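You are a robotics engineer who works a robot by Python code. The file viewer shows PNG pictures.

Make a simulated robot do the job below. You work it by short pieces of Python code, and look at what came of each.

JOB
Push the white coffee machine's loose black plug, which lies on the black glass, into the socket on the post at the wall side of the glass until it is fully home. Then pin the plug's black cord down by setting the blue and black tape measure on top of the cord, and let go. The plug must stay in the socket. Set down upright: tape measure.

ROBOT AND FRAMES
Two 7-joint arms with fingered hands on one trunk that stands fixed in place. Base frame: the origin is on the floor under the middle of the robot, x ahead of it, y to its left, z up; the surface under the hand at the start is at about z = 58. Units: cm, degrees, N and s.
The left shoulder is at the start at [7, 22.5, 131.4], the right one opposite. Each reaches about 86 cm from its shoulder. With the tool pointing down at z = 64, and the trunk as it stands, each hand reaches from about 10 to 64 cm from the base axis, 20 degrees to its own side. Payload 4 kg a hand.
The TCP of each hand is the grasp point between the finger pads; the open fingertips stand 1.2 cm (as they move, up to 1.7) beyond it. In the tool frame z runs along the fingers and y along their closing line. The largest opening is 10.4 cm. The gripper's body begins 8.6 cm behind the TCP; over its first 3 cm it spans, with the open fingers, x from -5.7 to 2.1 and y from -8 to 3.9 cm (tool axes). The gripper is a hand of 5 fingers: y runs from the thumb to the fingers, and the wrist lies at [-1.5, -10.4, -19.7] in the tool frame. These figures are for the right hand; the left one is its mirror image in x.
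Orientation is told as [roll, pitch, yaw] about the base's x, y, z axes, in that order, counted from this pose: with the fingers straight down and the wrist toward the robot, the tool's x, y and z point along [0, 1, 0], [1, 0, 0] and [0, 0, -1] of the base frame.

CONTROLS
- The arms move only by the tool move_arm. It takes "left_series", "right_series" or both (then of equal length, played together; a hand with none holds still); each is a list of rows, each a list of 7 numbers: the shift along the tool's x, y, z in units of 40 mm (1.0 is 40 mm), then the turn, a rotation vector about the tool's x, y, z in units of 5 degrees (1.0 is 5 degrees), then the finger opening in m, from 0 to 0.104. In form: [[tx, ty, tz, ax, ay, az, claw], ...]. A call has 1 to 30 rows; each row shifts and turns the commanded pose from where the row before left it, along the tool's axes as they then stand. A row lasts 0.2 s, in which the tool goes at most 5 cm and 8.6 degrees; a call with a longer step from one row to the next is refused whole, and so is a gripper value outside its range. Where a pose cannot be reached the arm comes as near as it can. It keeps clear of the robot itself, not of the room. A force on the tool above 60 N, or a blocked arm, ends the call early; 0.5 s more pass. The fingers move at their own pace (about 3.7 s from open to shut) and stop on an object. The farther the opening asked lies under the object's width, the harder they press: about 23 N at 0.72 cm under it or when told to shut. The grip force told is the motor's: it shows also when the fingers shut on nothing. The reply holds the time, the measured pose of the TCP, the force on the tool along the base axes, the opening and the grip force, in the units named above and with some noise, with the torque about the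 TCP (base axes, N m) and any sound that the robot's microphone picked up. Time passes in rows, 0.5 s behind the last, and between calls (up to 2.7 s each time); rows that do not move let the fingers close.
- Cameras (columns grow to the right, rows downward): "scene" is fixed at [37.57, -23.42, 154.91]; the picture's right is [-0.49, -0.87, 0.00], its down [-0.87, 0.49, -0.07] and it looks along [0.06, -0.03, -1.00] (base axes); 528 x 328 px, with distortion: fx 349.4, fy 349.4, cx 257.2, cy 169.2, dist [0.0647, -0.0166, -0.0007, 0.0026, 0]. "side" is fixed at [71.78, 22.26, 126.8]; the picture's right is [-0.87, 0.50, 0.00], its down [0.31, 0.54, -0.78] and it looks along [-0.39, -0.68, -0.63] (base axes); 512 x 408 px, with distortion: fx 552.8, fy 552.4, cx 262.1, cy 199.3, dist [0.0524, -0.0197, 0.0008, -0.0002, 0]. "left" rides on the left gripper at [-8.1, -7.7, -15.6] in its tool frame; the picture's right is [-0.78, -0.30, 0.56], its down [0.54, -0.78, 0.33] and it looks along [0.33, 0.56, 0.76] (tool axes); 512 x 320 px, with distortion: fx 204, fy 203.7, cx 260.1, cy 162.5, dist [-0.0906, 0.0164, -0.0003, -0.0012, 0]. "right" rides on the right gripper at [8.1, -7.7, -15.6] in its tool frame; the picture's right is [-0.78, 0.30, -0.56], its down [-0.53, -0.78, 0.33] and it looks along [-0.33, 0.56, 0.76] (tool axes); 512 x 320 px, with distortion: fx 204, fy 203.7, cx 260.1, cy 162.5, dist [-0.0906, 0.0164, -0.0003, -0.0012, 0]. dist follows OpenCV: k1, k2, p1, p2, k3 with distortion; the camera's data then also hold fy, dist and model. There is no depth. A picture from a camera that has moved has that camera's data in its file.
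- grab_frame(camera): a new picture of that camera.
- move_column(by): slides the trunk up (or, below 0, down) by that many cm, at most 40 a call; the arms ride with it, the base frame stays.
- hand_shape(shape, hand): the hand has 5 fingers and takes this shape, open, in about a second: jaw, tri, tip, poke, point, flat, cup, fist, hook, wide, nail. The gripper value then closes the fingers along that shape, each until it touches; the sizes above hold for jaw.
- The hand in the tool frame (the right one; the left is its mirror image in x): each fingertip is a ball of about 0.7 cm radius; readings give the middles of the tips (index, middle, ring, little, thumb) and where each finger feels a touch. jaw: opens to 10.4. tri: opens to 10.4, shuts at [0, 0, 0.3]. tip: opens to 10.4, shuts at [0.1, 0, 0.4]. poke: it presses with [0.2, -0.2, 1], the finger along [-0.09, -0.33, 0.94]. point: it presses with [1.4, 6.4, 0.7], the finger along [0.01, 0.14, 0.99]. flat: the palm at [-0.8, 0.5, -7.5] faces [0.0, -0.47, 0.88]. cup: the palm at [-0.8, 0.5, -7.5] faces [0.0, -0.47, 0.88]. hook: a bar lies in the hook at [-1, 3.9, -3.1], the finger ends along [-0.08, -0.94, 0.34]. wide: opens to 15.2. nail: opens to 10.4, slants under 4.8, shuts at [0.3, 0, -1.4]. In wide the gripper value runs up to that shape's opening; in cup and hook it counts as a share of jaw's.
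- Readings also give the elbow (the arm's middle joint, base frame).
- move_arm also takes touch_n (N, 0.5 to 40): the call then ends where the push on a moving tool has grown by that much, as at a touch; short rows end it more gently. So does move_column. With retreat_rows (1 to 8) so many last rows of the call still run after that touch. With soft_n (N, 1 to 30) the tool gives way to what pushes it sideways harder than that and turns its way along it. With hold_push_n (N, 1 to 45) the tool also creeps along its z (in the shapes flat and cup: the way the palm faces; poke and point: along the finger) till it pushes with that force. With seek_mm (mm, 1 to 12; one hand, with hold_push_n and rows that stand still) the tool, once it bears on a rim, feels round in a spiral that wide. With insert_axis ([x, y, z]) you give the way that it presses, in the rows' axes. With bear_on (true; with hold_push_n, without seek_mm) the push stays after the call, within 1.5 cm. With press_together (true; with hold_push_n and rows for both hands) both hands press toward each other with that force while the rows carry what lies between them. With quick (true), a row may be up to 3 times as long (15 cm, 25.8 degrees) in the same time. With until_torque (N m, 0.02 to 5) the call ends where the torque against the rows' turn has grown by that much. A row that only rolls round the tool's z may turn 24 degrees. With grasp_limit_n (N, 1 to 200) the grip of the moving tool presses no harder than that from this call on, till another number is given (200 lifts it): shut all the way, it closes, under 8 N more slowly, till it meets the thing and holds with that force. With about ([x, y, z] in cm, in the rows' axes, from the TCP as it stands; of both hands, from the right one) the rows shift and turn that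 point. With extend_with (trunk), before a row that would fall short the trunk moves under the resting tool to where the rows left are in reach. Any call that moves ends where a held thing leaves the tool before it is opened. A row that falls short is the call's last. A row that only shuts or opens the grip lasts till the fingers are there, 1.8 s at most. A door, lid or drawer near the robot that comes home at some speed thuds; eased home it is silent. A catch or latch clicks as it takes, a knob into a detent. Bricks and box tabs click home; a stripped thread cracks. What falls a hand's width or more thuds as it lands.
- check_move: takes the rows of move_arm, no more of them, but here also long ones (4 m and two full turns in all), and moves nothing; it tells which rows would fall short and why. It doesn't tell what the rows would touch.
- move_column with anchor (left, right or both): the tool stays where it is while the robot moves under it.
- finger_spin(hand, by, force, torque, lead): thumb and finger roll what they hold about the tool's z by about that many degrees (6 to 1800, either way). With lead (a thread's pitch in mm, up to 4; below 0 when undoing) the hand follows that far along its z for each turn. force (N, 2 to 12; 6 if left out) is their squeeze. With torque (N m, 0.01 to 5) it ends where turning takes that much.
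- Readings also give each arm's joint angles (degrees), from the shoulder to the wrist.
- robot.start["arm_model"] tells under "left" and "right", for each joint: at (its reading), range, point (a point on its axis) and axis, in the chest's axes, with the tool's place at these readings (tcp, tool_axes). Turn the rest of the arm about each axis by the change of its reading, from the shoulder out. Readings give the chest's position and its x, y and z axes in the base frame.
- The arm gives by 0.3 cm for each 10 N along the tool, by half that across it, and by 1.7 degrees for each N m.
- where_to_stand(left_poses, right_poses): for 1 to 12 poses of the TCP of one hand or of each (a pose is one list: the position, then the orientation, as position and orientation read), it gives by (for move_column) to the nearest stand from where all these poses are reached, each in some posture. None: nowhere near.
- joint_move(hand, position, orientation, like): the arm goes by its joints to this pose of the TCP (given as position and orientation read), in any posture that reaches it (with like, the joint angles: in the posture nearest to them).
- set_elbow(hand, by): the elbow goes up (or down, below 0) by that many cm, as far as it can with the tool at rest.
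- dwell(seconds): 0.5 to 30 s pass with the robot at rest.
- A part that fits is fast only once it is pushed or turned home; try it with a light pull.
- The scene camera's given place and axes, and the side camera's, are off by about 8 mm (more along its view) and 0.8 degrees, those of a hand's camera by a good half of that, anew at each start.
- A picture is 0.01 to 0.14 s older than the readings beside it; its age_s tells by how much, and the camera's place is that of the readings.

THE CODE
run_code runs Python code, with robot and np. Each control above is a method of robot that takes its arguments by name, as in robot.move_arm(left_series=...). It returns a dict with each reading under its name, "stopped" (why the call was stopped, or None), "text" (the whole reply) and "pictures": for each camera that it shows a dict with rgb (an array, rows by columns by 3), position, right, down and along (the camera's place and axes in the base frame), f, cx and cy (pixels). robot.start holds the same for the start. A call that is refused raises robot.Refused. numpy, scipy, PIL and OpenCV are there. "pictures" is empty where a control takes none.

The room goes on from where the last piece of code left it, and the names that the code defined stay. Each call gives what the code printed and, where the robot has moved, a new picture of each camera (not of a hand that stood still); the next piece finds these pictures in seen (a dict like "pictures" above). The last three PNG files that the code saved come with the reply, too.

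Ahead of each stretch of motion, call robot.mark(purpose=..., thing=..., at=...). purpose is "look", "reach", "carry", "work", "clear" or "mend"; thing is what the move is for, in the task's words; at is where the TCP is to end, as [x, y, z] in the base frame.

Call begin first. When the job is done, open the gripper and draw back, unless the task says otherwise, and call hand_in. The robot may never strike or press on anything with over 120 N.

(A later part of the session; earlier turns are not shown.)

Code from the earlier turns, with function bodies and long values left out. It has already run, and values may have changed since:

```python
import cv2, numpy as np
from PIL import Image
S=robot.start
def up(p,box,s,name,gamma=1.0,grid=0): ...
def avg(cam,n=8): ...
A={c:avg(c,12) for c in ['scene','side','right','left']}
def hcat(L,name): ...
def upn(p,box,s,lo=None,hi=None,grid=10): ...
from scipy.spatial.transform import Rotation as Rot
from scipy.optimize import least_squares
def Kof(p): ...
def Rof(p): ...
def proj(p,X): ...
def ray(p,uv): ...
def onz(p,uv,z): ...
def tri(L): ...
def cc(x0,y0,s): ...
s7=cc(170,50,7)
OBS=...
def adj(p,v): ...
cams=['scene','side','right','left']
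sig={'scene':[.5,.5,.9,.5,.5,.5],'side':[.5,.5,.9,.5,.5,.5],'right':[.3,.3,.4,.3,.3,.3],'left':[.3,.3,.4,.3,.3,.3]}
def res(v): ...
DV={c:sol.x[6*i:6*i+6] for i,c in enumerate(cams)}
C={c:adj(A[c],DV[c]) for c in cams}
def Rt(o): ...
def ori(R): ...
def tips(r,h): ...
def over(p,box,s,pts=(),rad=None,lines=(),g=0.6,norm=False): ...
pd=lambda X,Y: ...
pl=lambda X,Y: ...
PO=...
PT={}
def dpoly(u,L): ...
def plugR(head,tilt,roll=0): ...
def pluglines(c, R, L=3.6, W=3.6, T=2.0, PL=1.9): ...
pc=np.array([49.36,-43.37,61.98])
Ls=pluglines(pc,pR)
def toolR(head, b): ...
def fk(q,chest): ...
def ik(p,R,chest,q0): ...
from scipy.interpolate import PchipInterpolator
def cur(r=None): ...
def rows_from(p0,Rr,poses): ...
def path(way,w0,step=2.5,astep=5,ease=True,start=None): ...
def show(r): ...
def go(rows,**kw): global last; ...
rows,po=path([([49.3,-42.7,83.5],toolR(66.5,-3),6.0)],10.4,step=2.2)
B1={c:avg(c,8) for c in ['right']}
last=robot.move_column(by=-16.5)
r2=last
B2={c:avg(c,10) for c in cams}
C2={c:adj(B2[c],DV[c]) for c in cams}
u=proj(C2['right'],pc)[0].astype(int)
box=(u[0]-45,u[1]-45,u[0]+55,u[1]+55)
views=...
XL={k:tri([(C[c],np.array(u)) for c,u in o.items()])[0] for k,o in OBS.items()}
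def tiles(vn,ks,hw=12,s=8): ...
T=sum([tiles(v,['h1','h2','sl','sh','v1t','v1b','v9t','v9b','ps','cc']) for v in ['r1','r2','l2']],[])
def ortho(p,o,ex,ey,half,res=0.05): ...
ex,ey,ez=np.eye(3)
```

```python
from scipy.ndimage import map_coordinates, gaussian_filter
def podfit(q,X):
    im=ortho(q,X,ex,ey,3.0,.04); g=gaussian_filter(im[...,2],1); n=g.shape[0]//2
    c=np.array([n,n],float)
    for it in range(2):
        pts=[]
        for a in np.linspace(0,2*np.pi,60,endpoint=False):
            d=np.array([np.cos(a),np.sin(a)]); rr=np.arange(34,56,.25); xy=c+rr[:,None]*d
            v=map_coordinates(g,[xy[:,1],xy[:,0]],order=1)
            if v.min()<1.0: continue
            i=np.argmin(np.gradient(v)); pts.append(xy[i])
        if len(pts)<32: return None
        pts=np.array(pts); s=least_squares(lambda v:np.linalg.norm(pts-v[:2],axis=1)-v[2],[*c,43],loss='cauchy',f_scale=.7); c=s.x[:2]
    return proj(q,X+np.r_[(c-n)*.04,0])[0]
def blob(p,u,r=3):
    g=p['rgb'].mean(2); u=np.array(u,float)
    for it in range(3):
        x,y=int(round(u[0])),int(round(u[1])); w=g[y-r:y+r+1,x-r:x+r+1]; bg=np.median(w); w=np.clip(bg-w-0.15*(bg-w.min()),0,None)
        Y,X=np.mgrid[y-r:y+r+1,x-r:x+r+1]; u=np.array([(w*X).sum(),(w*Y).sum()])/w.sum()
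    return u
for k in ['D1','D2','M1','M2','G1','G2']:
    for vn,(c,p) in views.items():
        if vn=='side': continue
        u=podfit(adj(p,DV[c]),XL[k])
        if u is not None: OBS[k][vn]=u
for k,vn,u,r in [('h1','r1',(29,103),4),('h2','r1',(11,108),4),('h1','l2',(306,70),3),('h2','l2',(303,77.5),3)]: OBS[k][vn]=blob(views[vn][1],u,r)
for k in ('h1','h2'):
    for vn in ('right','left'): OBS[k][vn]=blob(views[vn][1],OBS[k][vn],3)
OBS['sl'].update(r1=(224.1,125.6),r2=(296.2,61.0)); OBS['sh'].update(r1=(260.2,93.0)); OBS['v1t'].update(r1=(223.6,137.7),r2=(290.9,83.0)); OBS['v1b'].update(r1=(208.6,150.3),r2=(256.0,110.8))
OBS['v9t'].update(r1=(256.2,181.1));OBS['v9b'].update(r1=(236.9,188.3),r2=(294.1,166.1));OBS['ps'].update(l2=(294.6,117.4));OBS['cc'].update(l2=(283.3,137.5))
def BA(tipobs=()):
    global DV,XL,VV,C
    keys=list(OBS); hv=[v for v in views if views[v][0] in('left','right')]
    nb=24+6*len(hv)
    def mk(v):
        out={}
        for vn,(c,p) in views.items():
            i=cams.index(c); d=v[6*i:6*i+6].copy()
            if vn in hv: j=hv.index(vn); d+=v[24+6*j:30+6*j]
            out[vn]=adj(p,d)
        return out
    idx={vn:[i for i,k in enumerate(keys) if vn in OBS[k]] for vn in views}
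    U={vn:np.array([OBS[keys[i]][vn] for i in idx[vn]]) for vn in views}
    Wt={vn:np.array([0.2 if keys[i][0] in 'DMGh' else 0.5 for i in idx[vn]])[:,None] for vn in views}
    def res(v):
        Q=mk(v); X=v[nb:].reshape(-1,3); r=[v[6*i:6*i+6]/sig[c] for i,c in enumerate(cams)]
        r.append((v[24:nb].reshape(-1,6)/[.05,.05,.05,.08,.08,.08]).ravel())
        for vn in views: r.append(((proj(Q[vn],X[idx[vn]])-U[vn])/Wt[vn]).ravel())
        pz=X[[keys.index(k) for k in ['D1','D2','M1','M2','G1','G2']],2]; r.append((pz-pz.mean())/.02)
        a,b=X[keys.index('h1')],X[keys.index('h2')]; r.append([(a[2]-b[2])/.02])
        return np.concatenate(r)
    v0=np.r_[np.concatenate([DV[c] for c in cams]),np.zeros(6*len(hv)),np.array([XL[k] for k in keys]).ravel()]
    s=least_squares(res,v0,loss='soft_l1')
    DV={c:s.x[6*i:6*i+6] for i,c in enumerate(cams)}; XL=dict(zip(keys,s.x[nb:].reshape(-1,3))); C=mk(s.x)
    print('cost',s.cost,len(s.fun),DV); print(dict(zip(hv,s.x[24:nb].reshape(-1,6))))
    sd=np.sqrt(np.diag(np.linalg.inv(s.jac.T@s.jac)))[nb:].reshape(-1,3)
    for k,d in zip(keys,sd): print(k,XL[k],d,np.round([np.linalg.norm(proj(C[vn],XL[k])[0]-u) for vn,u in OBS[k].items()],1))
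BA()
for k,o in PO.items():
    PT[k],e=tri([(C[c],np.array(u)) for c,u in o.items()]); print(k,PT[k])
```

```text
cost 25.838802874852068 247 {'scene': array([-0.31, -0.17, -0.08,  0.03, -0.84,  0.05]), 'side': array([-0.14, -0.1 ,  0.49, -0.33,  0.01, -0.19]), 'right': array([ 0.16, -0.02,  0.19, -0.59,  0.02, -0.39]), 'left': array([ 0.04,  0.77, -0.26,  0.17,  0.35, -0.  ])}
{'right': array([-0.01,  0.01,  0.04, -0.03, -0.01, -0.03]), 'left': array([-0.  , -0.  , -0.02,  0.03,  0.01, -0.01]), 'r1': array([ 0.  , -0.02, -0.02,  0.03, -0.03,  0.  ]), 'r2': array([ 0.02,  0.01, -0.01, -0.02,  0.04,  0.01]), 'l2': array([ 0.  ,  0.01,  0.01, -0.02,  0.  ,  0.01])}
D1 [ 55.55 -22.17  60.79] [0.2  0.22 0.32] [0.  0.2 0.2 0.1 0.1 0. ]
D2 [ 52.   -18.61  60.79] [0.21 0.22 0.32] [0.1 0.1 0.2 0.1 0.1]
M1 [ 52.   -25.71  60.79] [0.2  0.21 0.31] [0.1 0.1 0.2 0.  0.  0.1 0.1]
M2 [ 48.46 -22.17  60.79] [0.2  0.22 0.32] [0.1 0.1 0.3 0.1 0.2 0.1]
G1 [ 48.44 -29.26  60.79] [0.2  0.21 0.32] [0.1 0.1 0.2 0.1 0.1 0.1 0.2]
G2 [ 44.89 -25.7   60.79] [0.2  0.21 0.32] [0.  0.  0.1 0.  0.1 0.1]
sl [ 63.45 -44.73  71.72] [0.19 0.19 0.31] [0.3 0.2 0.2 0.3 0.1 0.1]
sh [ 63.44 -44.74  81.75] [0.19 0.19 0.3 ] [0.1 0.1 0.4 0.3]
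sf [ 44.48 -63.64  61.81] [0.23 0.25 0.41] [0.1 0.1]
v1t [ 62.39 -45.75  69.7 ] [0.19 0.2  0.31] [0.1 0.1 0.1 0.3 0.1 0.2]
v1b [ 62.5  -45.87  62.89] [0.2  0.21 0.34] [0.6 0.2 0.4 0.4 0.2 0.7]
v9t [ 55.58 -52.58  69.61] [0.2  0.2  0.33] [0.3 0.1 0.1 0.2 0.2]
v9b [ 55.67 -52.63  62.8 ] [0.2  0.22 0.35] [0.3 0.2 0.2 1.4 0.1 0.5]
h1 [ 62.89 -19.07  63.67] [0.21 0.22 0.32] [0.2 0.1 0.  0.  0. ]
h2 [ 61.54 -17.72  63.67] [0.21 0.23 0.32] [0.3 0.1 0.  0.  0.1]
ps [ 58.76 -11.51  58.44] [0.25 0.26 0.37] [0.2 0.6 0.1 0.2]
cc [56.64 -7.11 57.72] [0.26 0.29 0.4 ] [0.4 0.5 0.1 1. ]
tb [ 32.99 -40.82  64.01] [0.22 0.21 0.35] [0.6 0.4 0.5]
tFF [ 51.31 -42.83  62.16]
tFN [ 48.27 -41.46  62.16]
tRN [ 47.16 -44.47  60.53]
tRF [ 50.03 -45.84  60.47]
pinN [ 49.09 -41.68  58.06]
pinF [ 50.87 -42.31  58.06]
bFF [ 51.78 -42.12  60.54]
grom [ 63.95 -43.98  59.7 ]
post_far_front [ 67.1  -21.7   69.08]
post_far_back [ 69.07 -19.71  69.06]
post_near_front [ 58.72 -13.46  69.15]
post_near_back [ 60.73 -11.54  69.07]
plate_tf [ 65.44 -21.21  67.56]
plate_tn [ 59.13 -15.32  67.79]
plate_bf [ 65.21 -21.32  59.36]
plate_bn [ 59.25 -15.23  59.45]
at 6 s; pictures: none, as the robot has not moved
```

```python
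pc=np.array([49.19,-43.65,61.42]); pR=plugR(66.0,27)
Ls=pluglines(pc,pR)
def boxat(p,X,hw,hh=None):
    u=proj(p,X)[0].round().astype(int); hh=hh or hw; h,w=p['rgb'].shape[:2]
    return (max(0,u[0]-hw),max(0,u[1]-hh),min(w,u[0]+hw),min(h,u[1]+hh))
pm=pc+pR[:,2]*1.2
hcat([over(C['r2'],boxat(C['r2'],pm,30),10,lines=Ls,norm=True),over(C['r1'],boxat(C['r1'],pm,20),15,lines=Ls,norm=True)],'a.png')
sd=adj(B2['side'],DV['side'])
hcat([over(sd,(135,195,225,275),9,tips(r2,'right'),.7,lines=Ls,g=.5),over(C['l2'],boxat(C['l2'],pm,30),10,lines=Ls,norm=True)],'b.png')
hcat([over(C['r2'],(220,135,300,265),7,tips(r2,'right'),.7),over(sd,(345,280,435,345),8,tips(r2,'left'),.7)],'c.png')
```

```text
at 6 s; pictures: a.png, b.png, c.png
```

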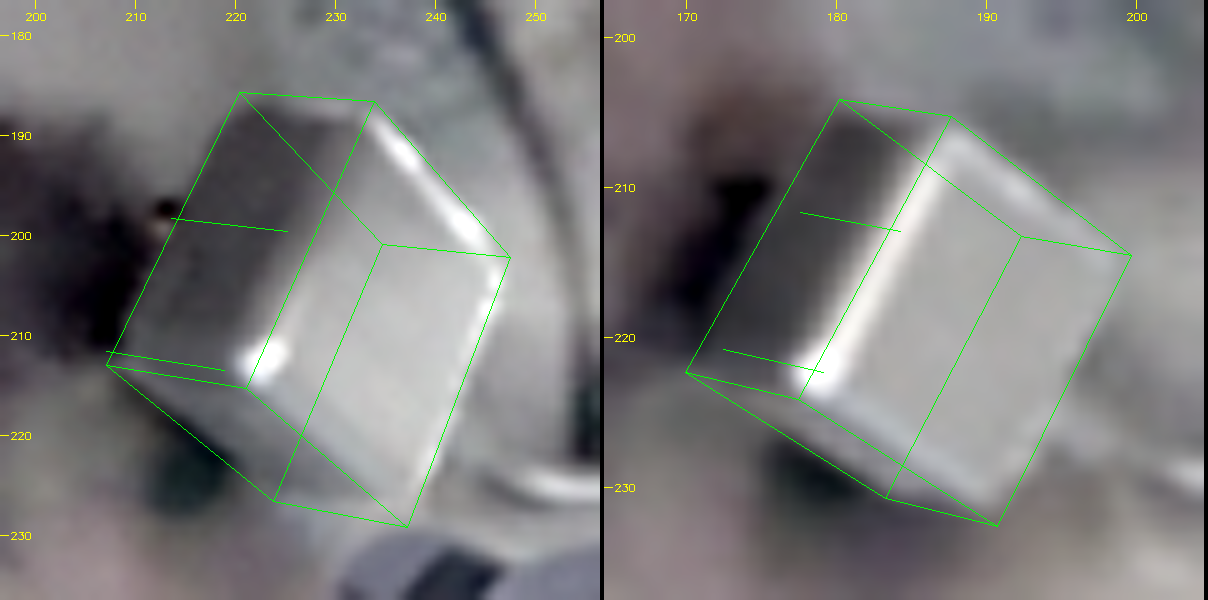

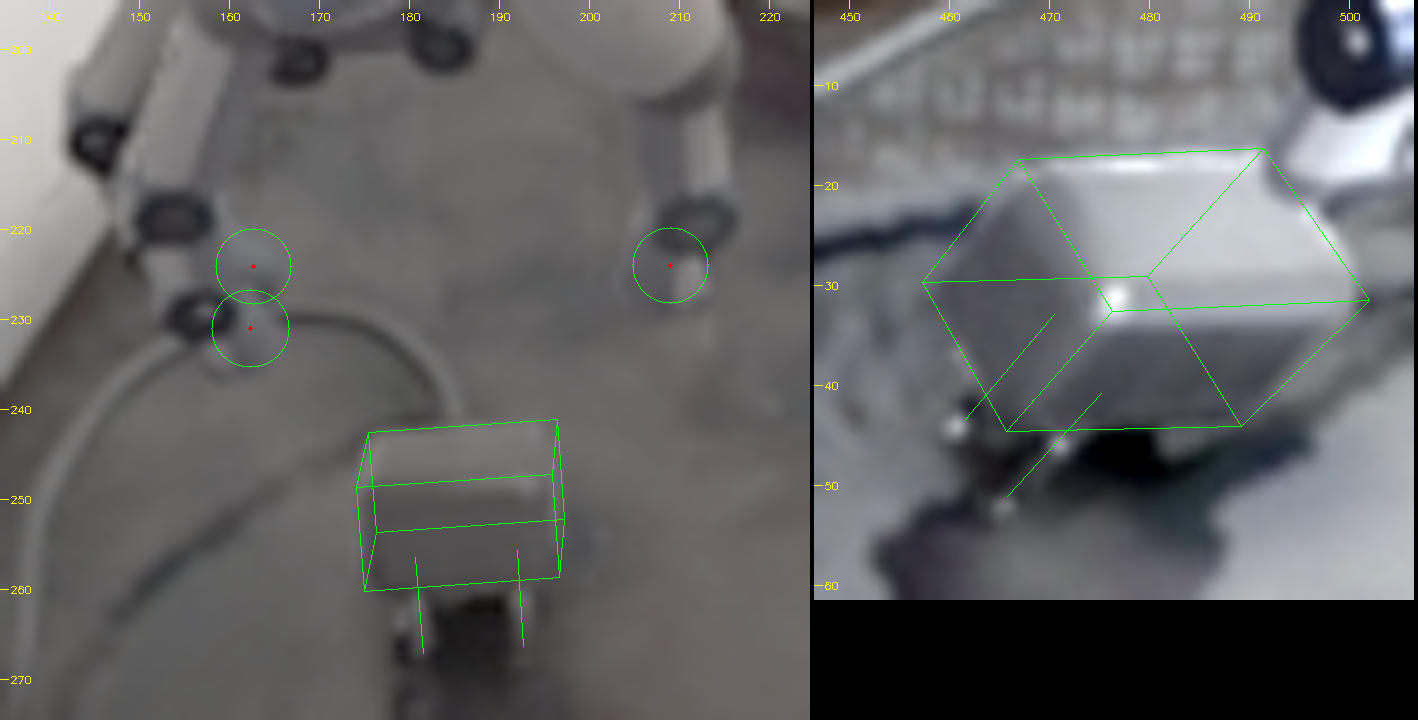

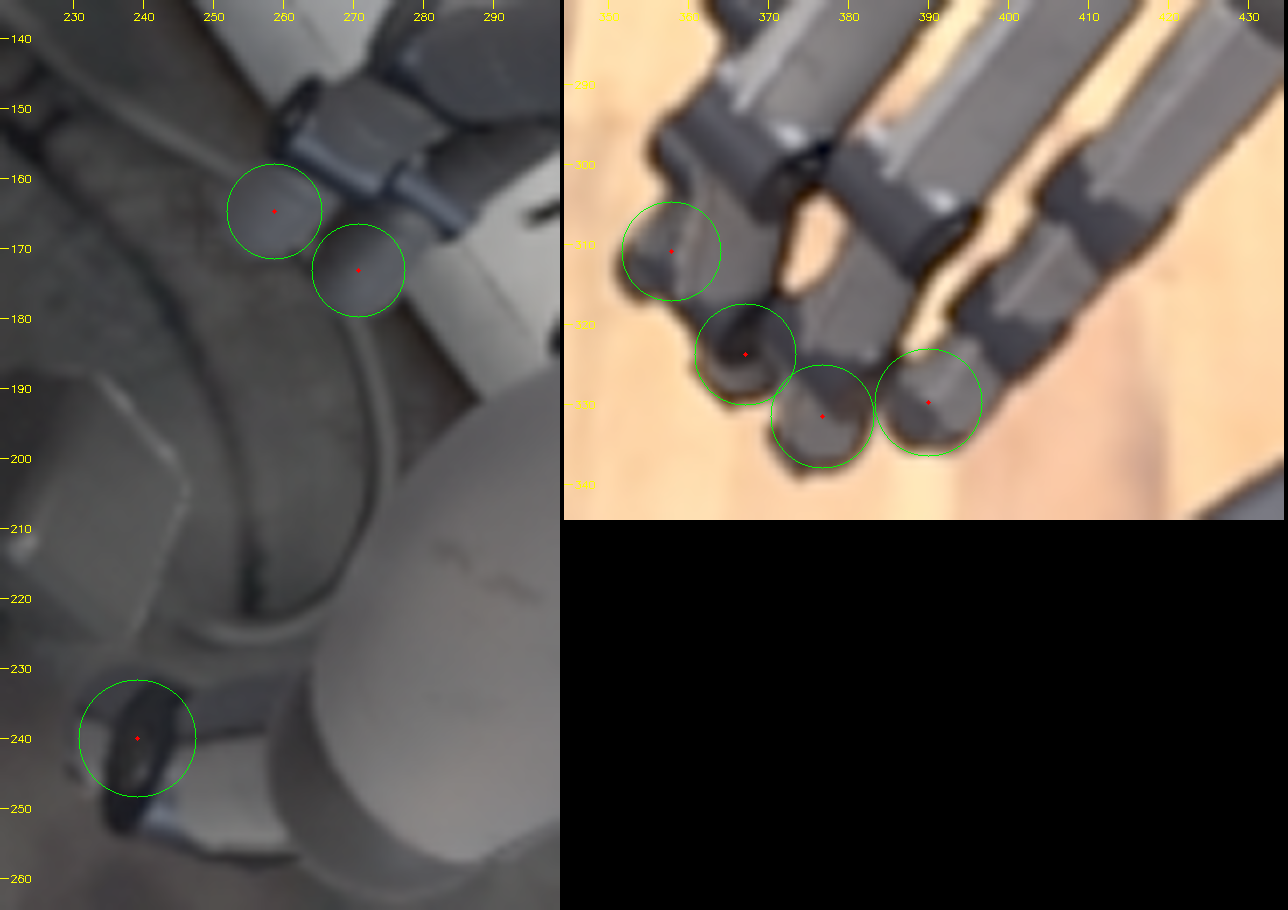

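```python
Rg=toolR(66.0,-4); pg=pc+pR@np.array([0.35,0.05,0.52]); print(pg)
robot.mark(purpose='reach',thing='black plug',at=pg.tolist())
rows,po=path([(pg+[0,0,2.8],Rg,5.4),(pg,Rg,5.0)],6.0,step=1.1)
go(rows,touch_n=6); r3=last
def snap(n=8,cs=None): return {c:adj(avg(c,n),DV[c]) for c in (cs or cams)}
Q=snap()
hcat([over(Q['right'],boxat(Q['right'],pm,50),7,tips(last,'right')[[0,1,4]],.7,lines=Ls),over(Q['side'],boxat(Q['side'],pm,35),10,tips(last,'right')[[0,1,4]],.7,lines=Ls,norm=True)],'a.png')
print((tips(last,'right')-pc)@pR)
```

```text
[ 49.46 -43.17  61.12]
stopped None
t 8.5
right_position [49.48, -43.32, 61.02]
right_orientation [-3.9, 0.1, -23.7]
right_wrist_force [-0.1, -0.5, -0.4]
right_wrist_torque [-0.03, 0.02, 0.02]
right_width 4.9
right_grasp_force 0.2
right_fingertips [[0.87, 3.17, 0.44], [-0.72, 3.16, 0.35], [-2.46, -0.71, -5.51], [-3.7, -0.79, -6.17], [-0.02, -3.25, 0.29]]
right_joint angles [5.3, 44.0, -24.8, 84.0, 11.7, -49.6, 52.1]
right_elbow [10.88, -44.66, 90.8]
chest position [0.05, -0.02, 114.83]
* right joints allow a turn about the tool's z of [130.0, -40.0]
[[ 0.72  3.3   1.38]
 [-0.59  3.29  0.49]
 [ 0.91 -0.56 -5.45]
 [ 0.18 -0.63 -6.65]
 [ 0.01 -3.12  0.77]]
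at 8 s; pictures: scene, right, side, a.png
```

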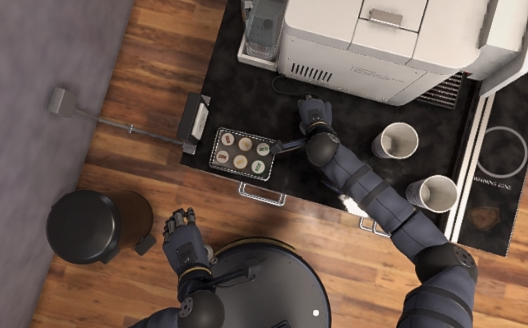

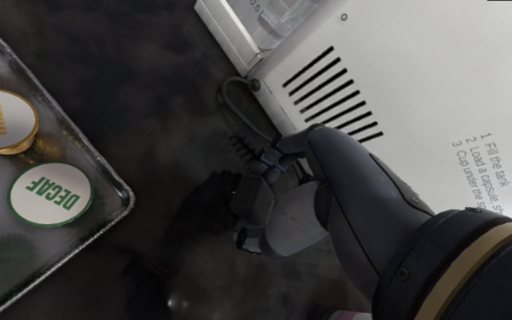

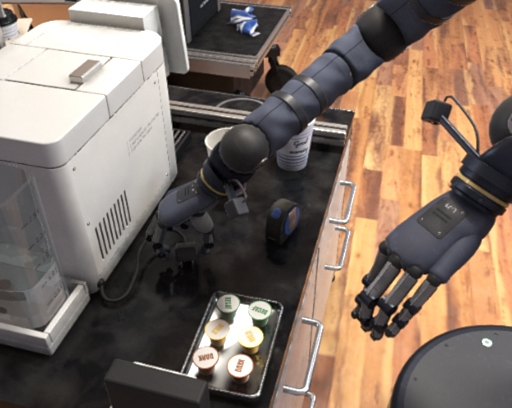

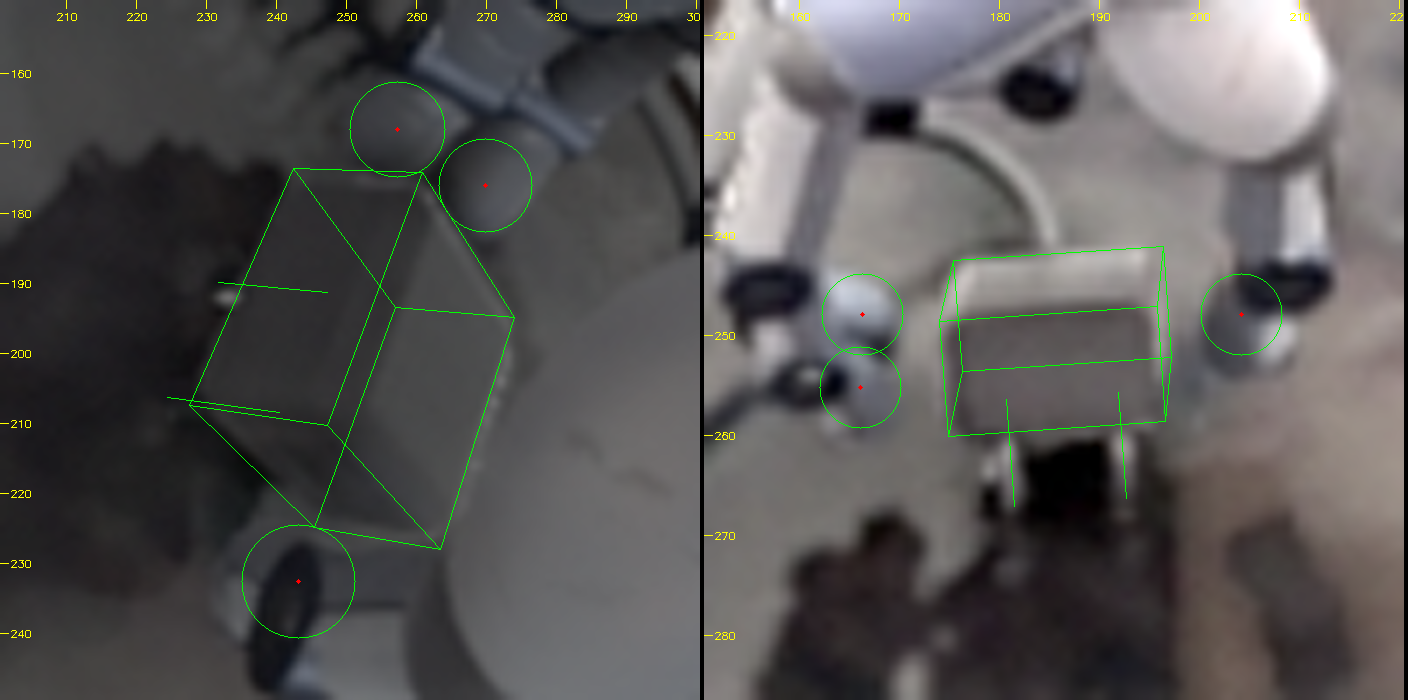

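```python
Q3=Q
GW=2.4
go([[0,0,0,0,0,0,GW/100]]*3); r4=last; print(last['text'])
Q=snap()
hcat([over(Q['right'],boxat(Q['right'],pm,45),8,tips(last,'right')[[0,1,4]],.7,lines=Ls,norm=True),over(Q['side'],boxat(Q['side'],pm,35),10,tips(last,'right')[[0,1,4]],.7,lines=Ls,norm=True)],'a.png')
hcat([over(Q['left'],boxat(Q['left'],pm,35),10,tips(last,'right')[[0,1,4]],.7,lines=Ls,norm=True)],'b.png')
print((tips(last,'right')-pc)@pR)
```

```text
stopped None
t 10.0
right_position [49.49, -43.34, 61.01]
right_orientation [-3.9, 0.1, -23.7]
right_wrist_force [-0.4, -0.1, -0.3]
right_wrist_torque [-0.01, -0.01, 0.01]
right_width 3.04
right_grasp_force 21.8
right_fingertips [[0.76, 2.39, 0.45], [-0.84, 2.21, 0.33], [-2.4, -0.77, -6.29], [-3.52, -0.62, -6.89], [0.02, -2.2, 0.27]]
right_joint angles [5.3, 44.0, -24.8, 84.0, 11.6, -49.6, 52.1]
right_elbow [10.88, -44.66, 90.8]
chest position [0.06, -0.02, 114.83]
* left_mean force [0.05, -0.08, 0.09]
* right_mean force [0.04, 0.16, 0.2]
* right_touch [[0.83, 1.83, 0.44], [-0.85, 1.87, 0.33], None, None, [-0.05, -1.7, 0.33]]
* right joints allow a turn about the tool's z of [130.0, -40.0]
t: 10.0
left_position: [36.56, -7.08, 78.43]
left_orientation: [0.1, 0.0, 0.1]
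left_wrist_force: [0.9, -0.1, -0.5]
left_mean force: [0.05, -0.08, 0.09]
left_wrist_torque: [-0.04, 0.0, -0.03]
left_width: 10.37
left_grasp_force: 0.1
left_shape: jaw
left_fingertips: [[-0.61, 5.83, 0.21], [1.18, 5.92, 0.42], [2.75, 5.94, -0.03], [4.25, 5.75, -1.9], [-0.06, -5.87, 0.21]]
left_joint angles: [30.0, 4.5, -74.6, 114.7, -5.8, -108.5, 72.8]
left_elbow: [24.13, 23.39, 86.47]
right_position: [49.49, -43.34, 61.01]
right_orientation: [-3.9, 0.1, -23.7]
right_wrist_force: [-0.4, -0.1, -0.3]
right_mean force: [0.04, 0.16, 0.2]
right_wrist_torque: [-0.01, -0.01, 0.01]
right_width: 3.04
right_grasp_force: 21.8
right_shape: tri
right_fingertips: [[0.76, 2.39, 0.45], [-0.84, 2.21, 0.33], [-2.4, -0.77, -6.29], [-3.52, -0.62, -6.89], [0.02, -2.2, 0.27]]
right_touch: [[0.83, 1.83, 0.44], [-0.85, 1.87, 0.33], -, -, [-0.05, -1.7, 0.33]]
right_joint angles: [5.3, 44.0, -24.8, 84.0, 11.6, -49.6, 52.1]
right_elbow: [10.88, -44.66, 90.8]
right joints allow a turn about the tool's z of: [130.0, -40.0]
trunk travel left (down, up): [-64.4, 29.6]
chest position: [0.06, -0.02, 114.83]
chest axes: [[1.0, 0.0, -0.0001], [0.0, 1.0, 0.0002], [0.0001, -0.0002, 1.0]]
[[ 0.61  2.53  1.34]
 [-0.71  2.36  0.41]
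 [ 1.34 -0.6  -6.08]
 [ 0.69 -0.44 -7.17]
 [ 0.04 -2.05  0.78]]
at 10 s; pictures: scene, right, side, a.png, b.png
```

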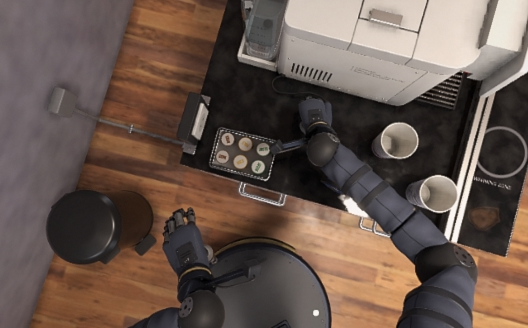

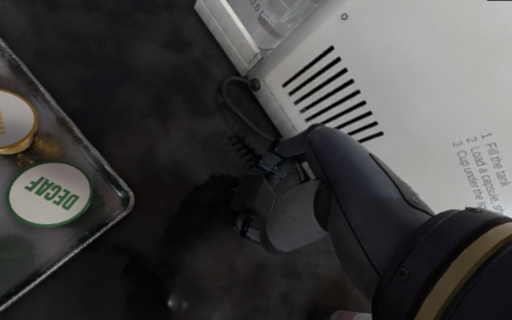

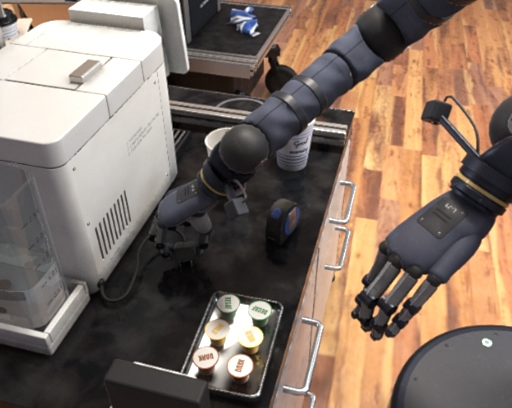

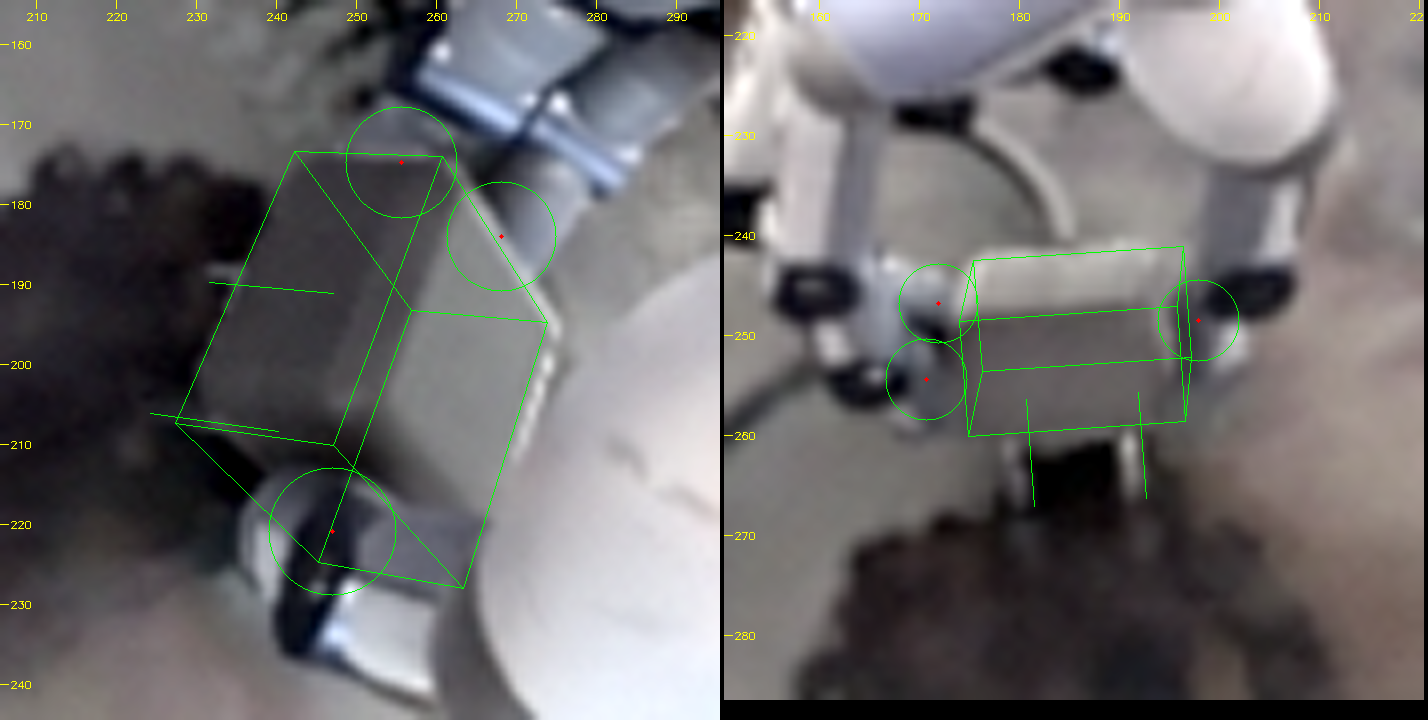

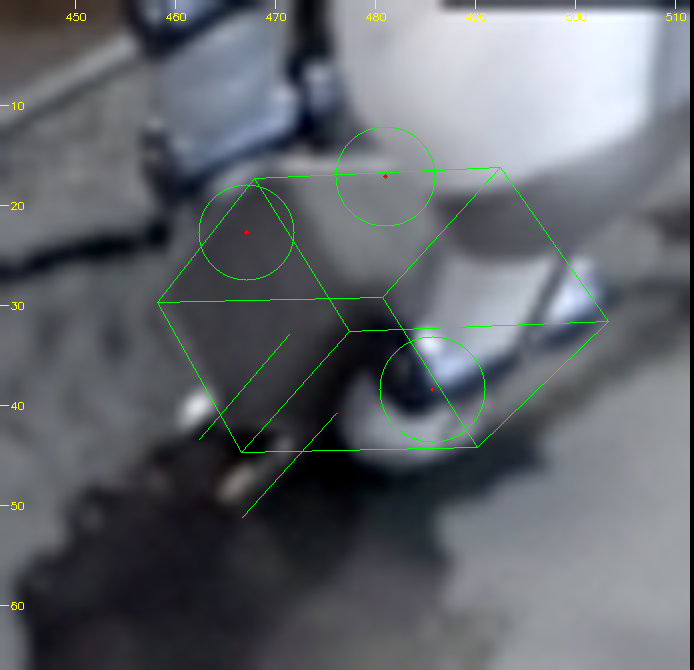

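```python
Q4=Q
p4,R4=cur(r4)
pc4=pc+pR@np.array([0,0.2,-0.03])
g_t=R4.T@(pc4-p4); g_R=R4.T@pR
H=(XL['h1']+XL['h2'])/2
SR=plugR(45,90); Up,Lat,Fw=SR.T
def sock(f,y,h): return H+f*Fw+y*Lat+h*Up
def insock(X): return (np.array(X)-H)@np.array([Fw,Lat,Up]).T
def tool_for(c,R): 
    Rtool=R@g_R.T; return c-Rtool@g_t,Rtool
print('tray',[insock(onz(C['scene'],s7(*u),59)) for u in [(345,540),(752,635),(680,918),(272,810)]])
w1=(p4+[0.3,0.8,3.2],toolR(65,0),GW)
w2=(*tool_for(sock(-17,6.8,3.0),plugR(54,55)),GW)
w3=(*tool_for(sock(-8.5,3.2,1.6),plugR(46,83)),GW)
w4=(*tool_for(sock(-5.6,0,0.1),SR),GW)
rows,po=path([w1,w2,w3,w4],GW,step=1.8,astep=4.5)
print(len(rows),robot.check_move(right_series=rows)['text'],w4[0],ori(w4[1]))
robot.mark(purpose='carry',thing='black plug',at=w4[0].tolist())
go(rows); r5=last
Q=snap(10); Q5=Q
def plug_now(r=None):
    p,R=cur(r); return p+R@g_t,R@g_R
c_,R_=plug_now(); L5=pluglines(c_,R_); m=c_+R_[:,2]*2.5
print(insock(c_))
hcat([over(Q['right'],boxat(Q['right'],m,45),8,[XL['h1'],XL['h2']],lines=L5,g=.5),up(Q['right'],boxat(Q['right'],m,45),8,None,.5,10)],'a.png')
hcat([over(Q['left'],boxat(Q['left'],m,28),12,[XL['h1'],XL['h2']],lines=L5,g=.5),up(Q['left'],boxat(Q['left'],m,28),12,None,.5,10)],'b.png')
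hcat([over(Q['scene'],boxat(Q['scene'],m,22),14,[XL['h1'],XL['h2']],lines=L5,g=.5),over(Q['side'],boxat(Q['side'],m,35),10,[XL['h1'],XL['h2']],lines=L5,g=.5)],'c.png')
```

```text
tray [array([-3.92,  0.77, -4.67]), array([-20.49,   1.5 ,  -4.67]), array([-20.8 , -10.04,  -4.67]), array([ -4.16, -10.33,  -4.67])]
21 every row is in reach
right fingertips at the last pose, as now bent (base frame): [[61.0, -23.0, 64.4], [60.2, -23.6, 63.0], [53.5, -26.1, 65.1], [52.8, -26.9, 64.4], [57.4, -20.1, 63.7]] [ 58.63 -21.91  63.95] [ 59.1   -0.22 -44.77]
stopped None
t 14.7
right_position [58.88, -21.89, 63.8]
right_orientation [59.0, -0.3, -45.1]
right_wrist_force [0.2, -1.7, 1.6]
right_wrist_torque [-0.08, 0.02, -0.03]
right_width 2.96
right_grasp_force 19.0
right_fingertips [[0.8, 2.36, 0.36], [-0.96, 2.31, 0.46], [-2.58, -0.34, -6.49], [-3.76, -0.46, -7.08], [-0.05, -2.11, 0.31]]
right_joint angles [0.8, 11.1, -7.0, 75.6, 8.4, -9.5, 73.0]
right_elbow [9.47, -28.73, 82.4]
chest position [0.04, -0.03, 114.85]
* right_touch [[0.78, 1.74, 0.36], [-0.9, 1.85, 0.42], None, None, [-0.02, -1.63, 0.31]]
* right joints allow a turn about the tool's z of [170.0, -90.0]
[-5.41  0.16 -0.05]
at 15 s; pictures: scene, right, side, a.png, b.png, c.png
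```

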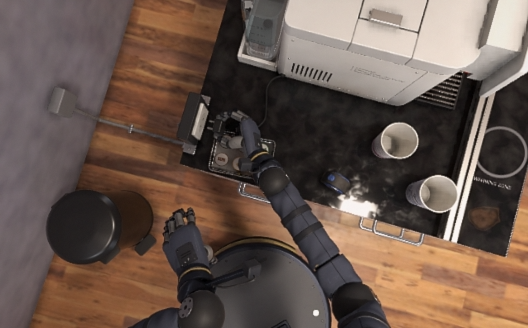

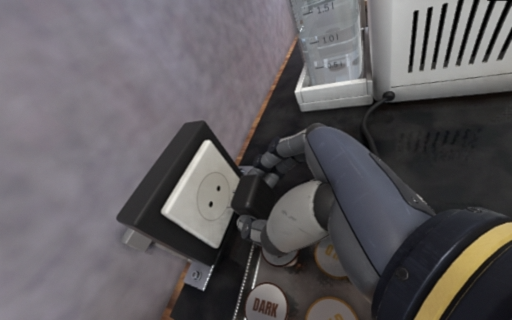

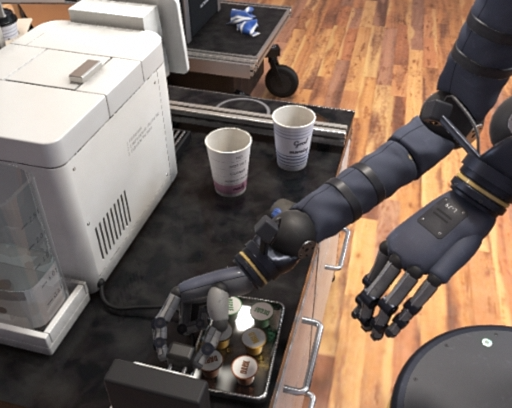

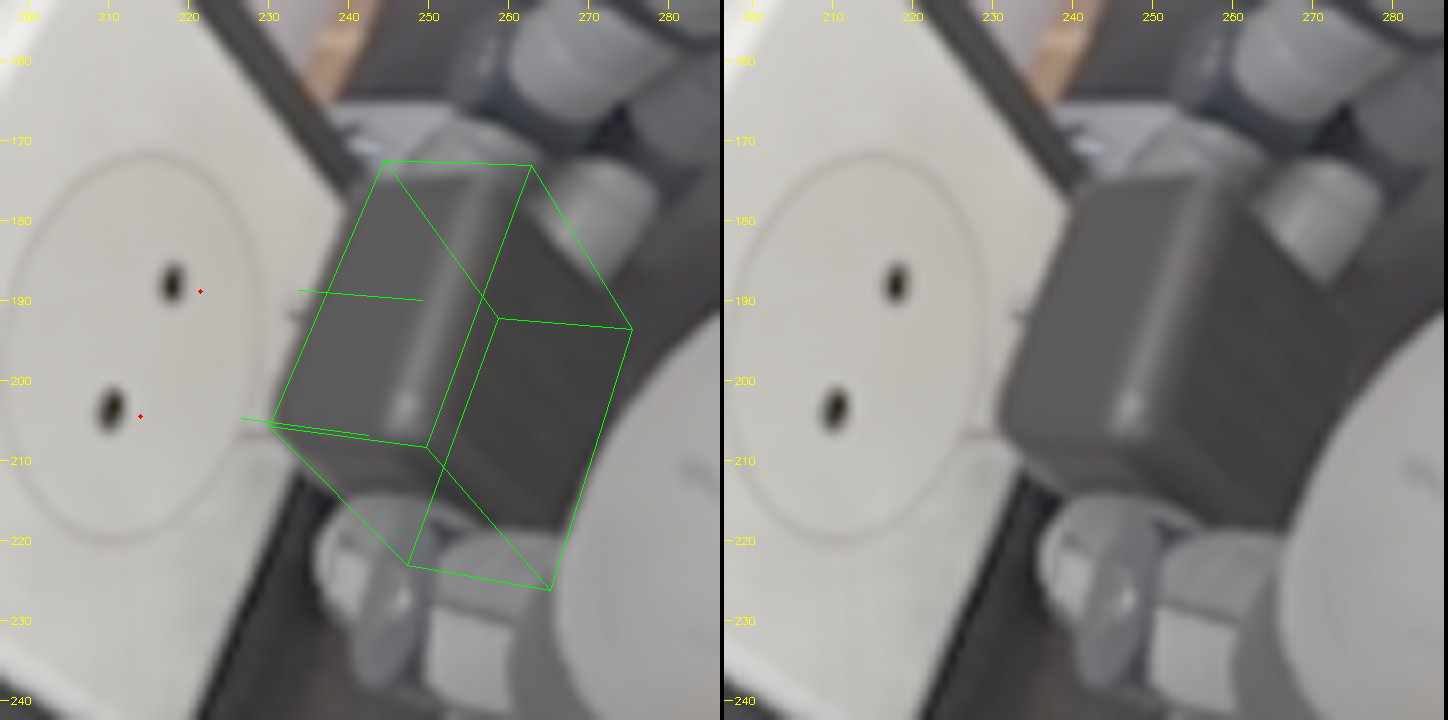

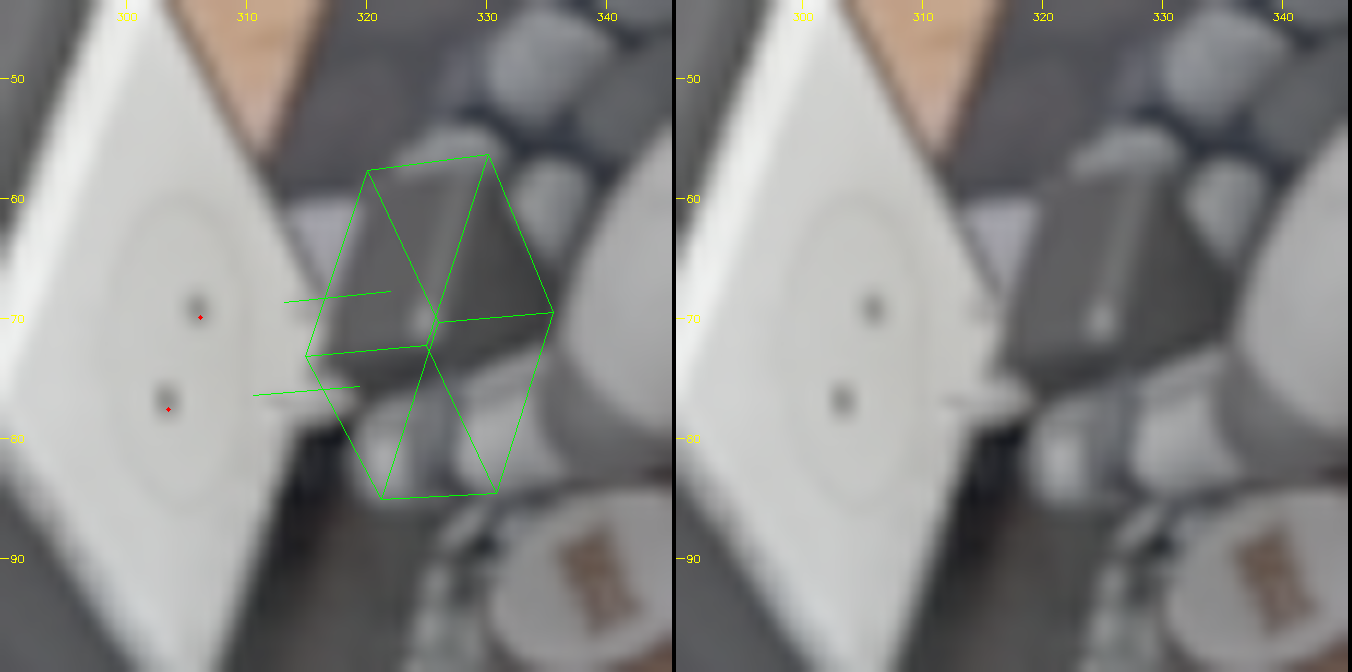

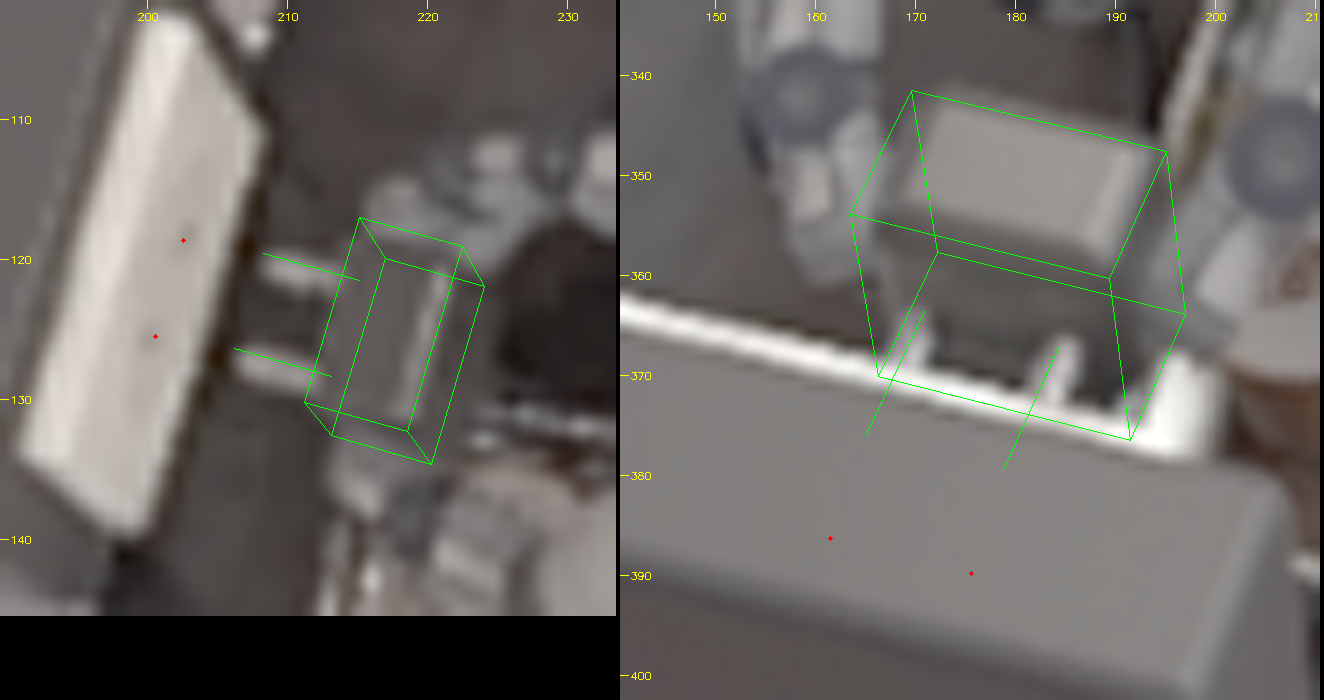

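```python
hcat([up(Q['side'],(90,265,300,408),6,None,.5,10)],'a.png')
hcat([up(Q['scene'],(190,65,300,190),6,None,.5,10),up(A['scene'],(190,65,300,190),6,None,.5,10)],'b.png')
hcat([up(Q['right'],(190,150,400,320),4,None,.5,10),up(Q['left'],(295,0,440,145),5,None,.5,10)],'c.png')
```

```text
at 15 s; pictures: a.png, b.png, c.png
```

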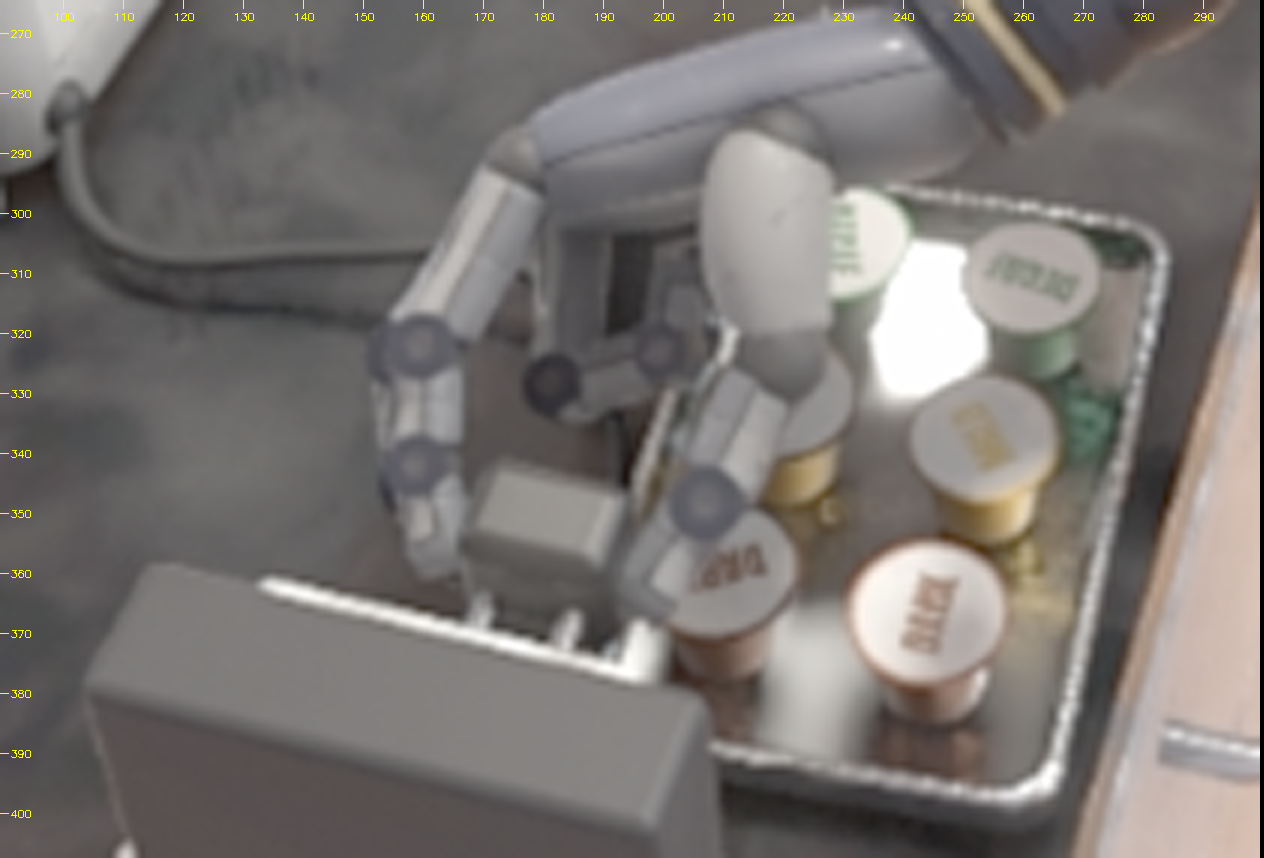

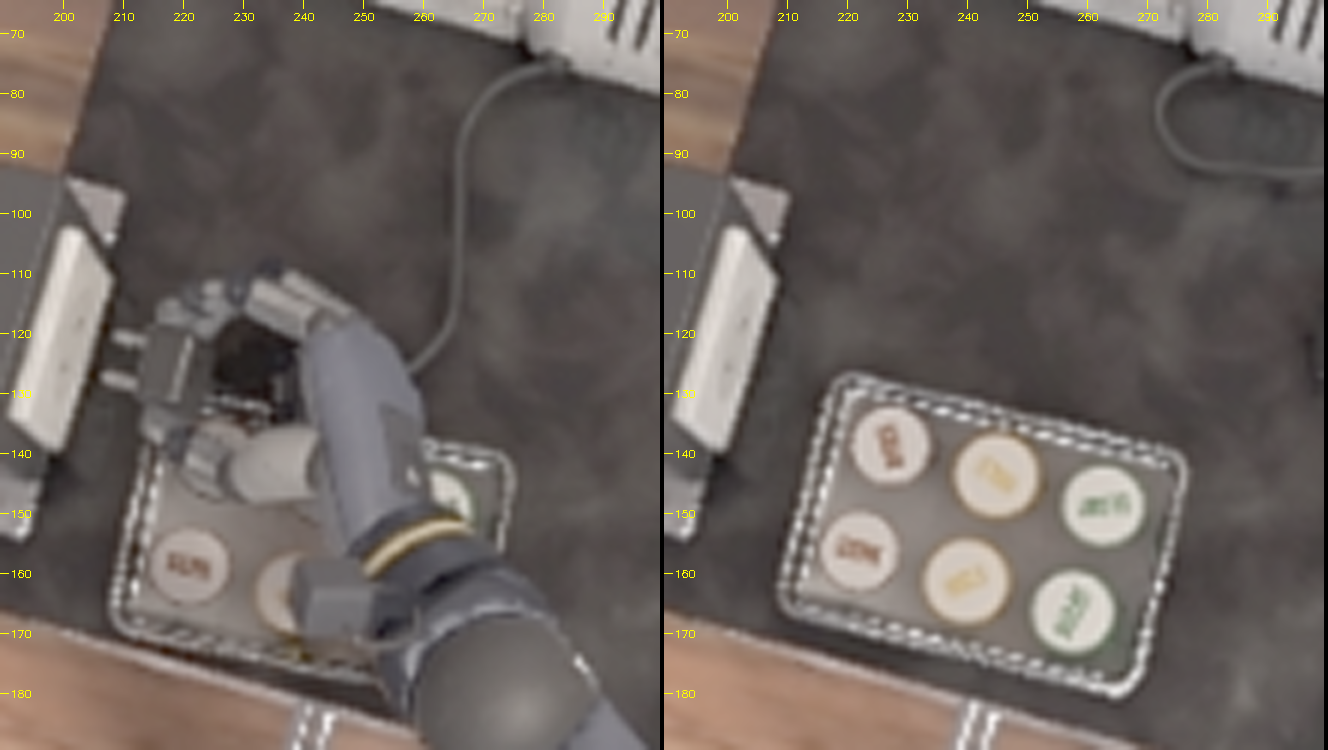

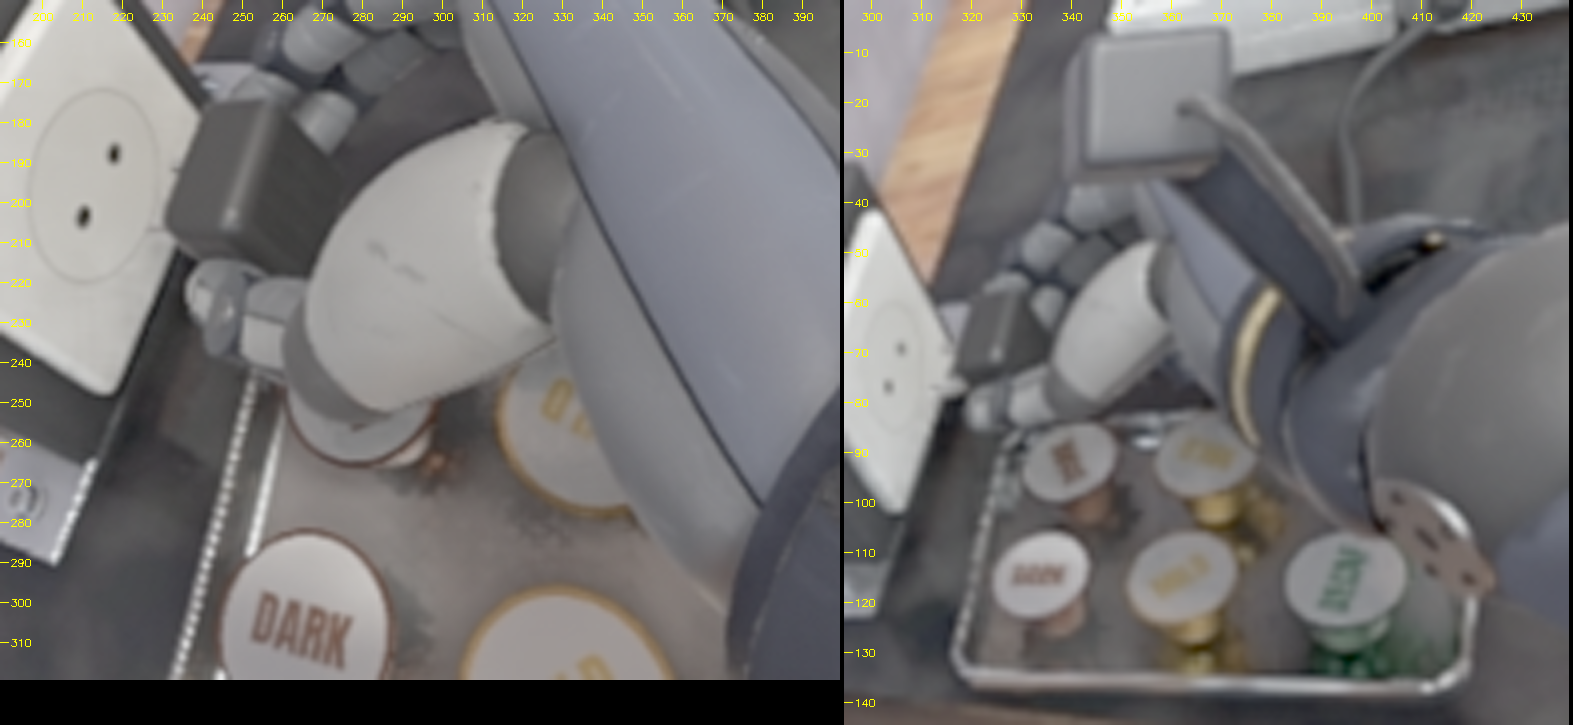

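```python
raw5={c:avg(c,12) for c in cams}
views['r5']=('right',raw5['right']); views['l5']=('left',raw5['left'])
OBS['h1']['r5']=blob(raw5['right'],(218,188),5); OBS['h2']['r5']=blob(raw5['right'],(210.4,203.7),5)
OBS['h1']['l5']=blob(raw5['left'],(306,69.3),3); OBS['h2']['l5']=blob(raw5['left'],(303.3,77),3)
T=sum([tiles(v,['ps','cc','v1t','v1b','v9b','sl'],hw=14) for v in ['r5','l5']],[])
hcat(T,'a.png')
hcat([upn(raw5['right'],(205,180,245,215),18,grid=5),upn(raw5['left'],(298,62,324,84),24,grid=5)],'b.png')
hcat([upn(raw5['scene'],(196,112,226,138),22,grid=5),upn(raw5['side'],(160,338,200,380),16,grid=5)],'c.png')
```

```text
at 15 s; pictures: a.png, b.png, c.png
```

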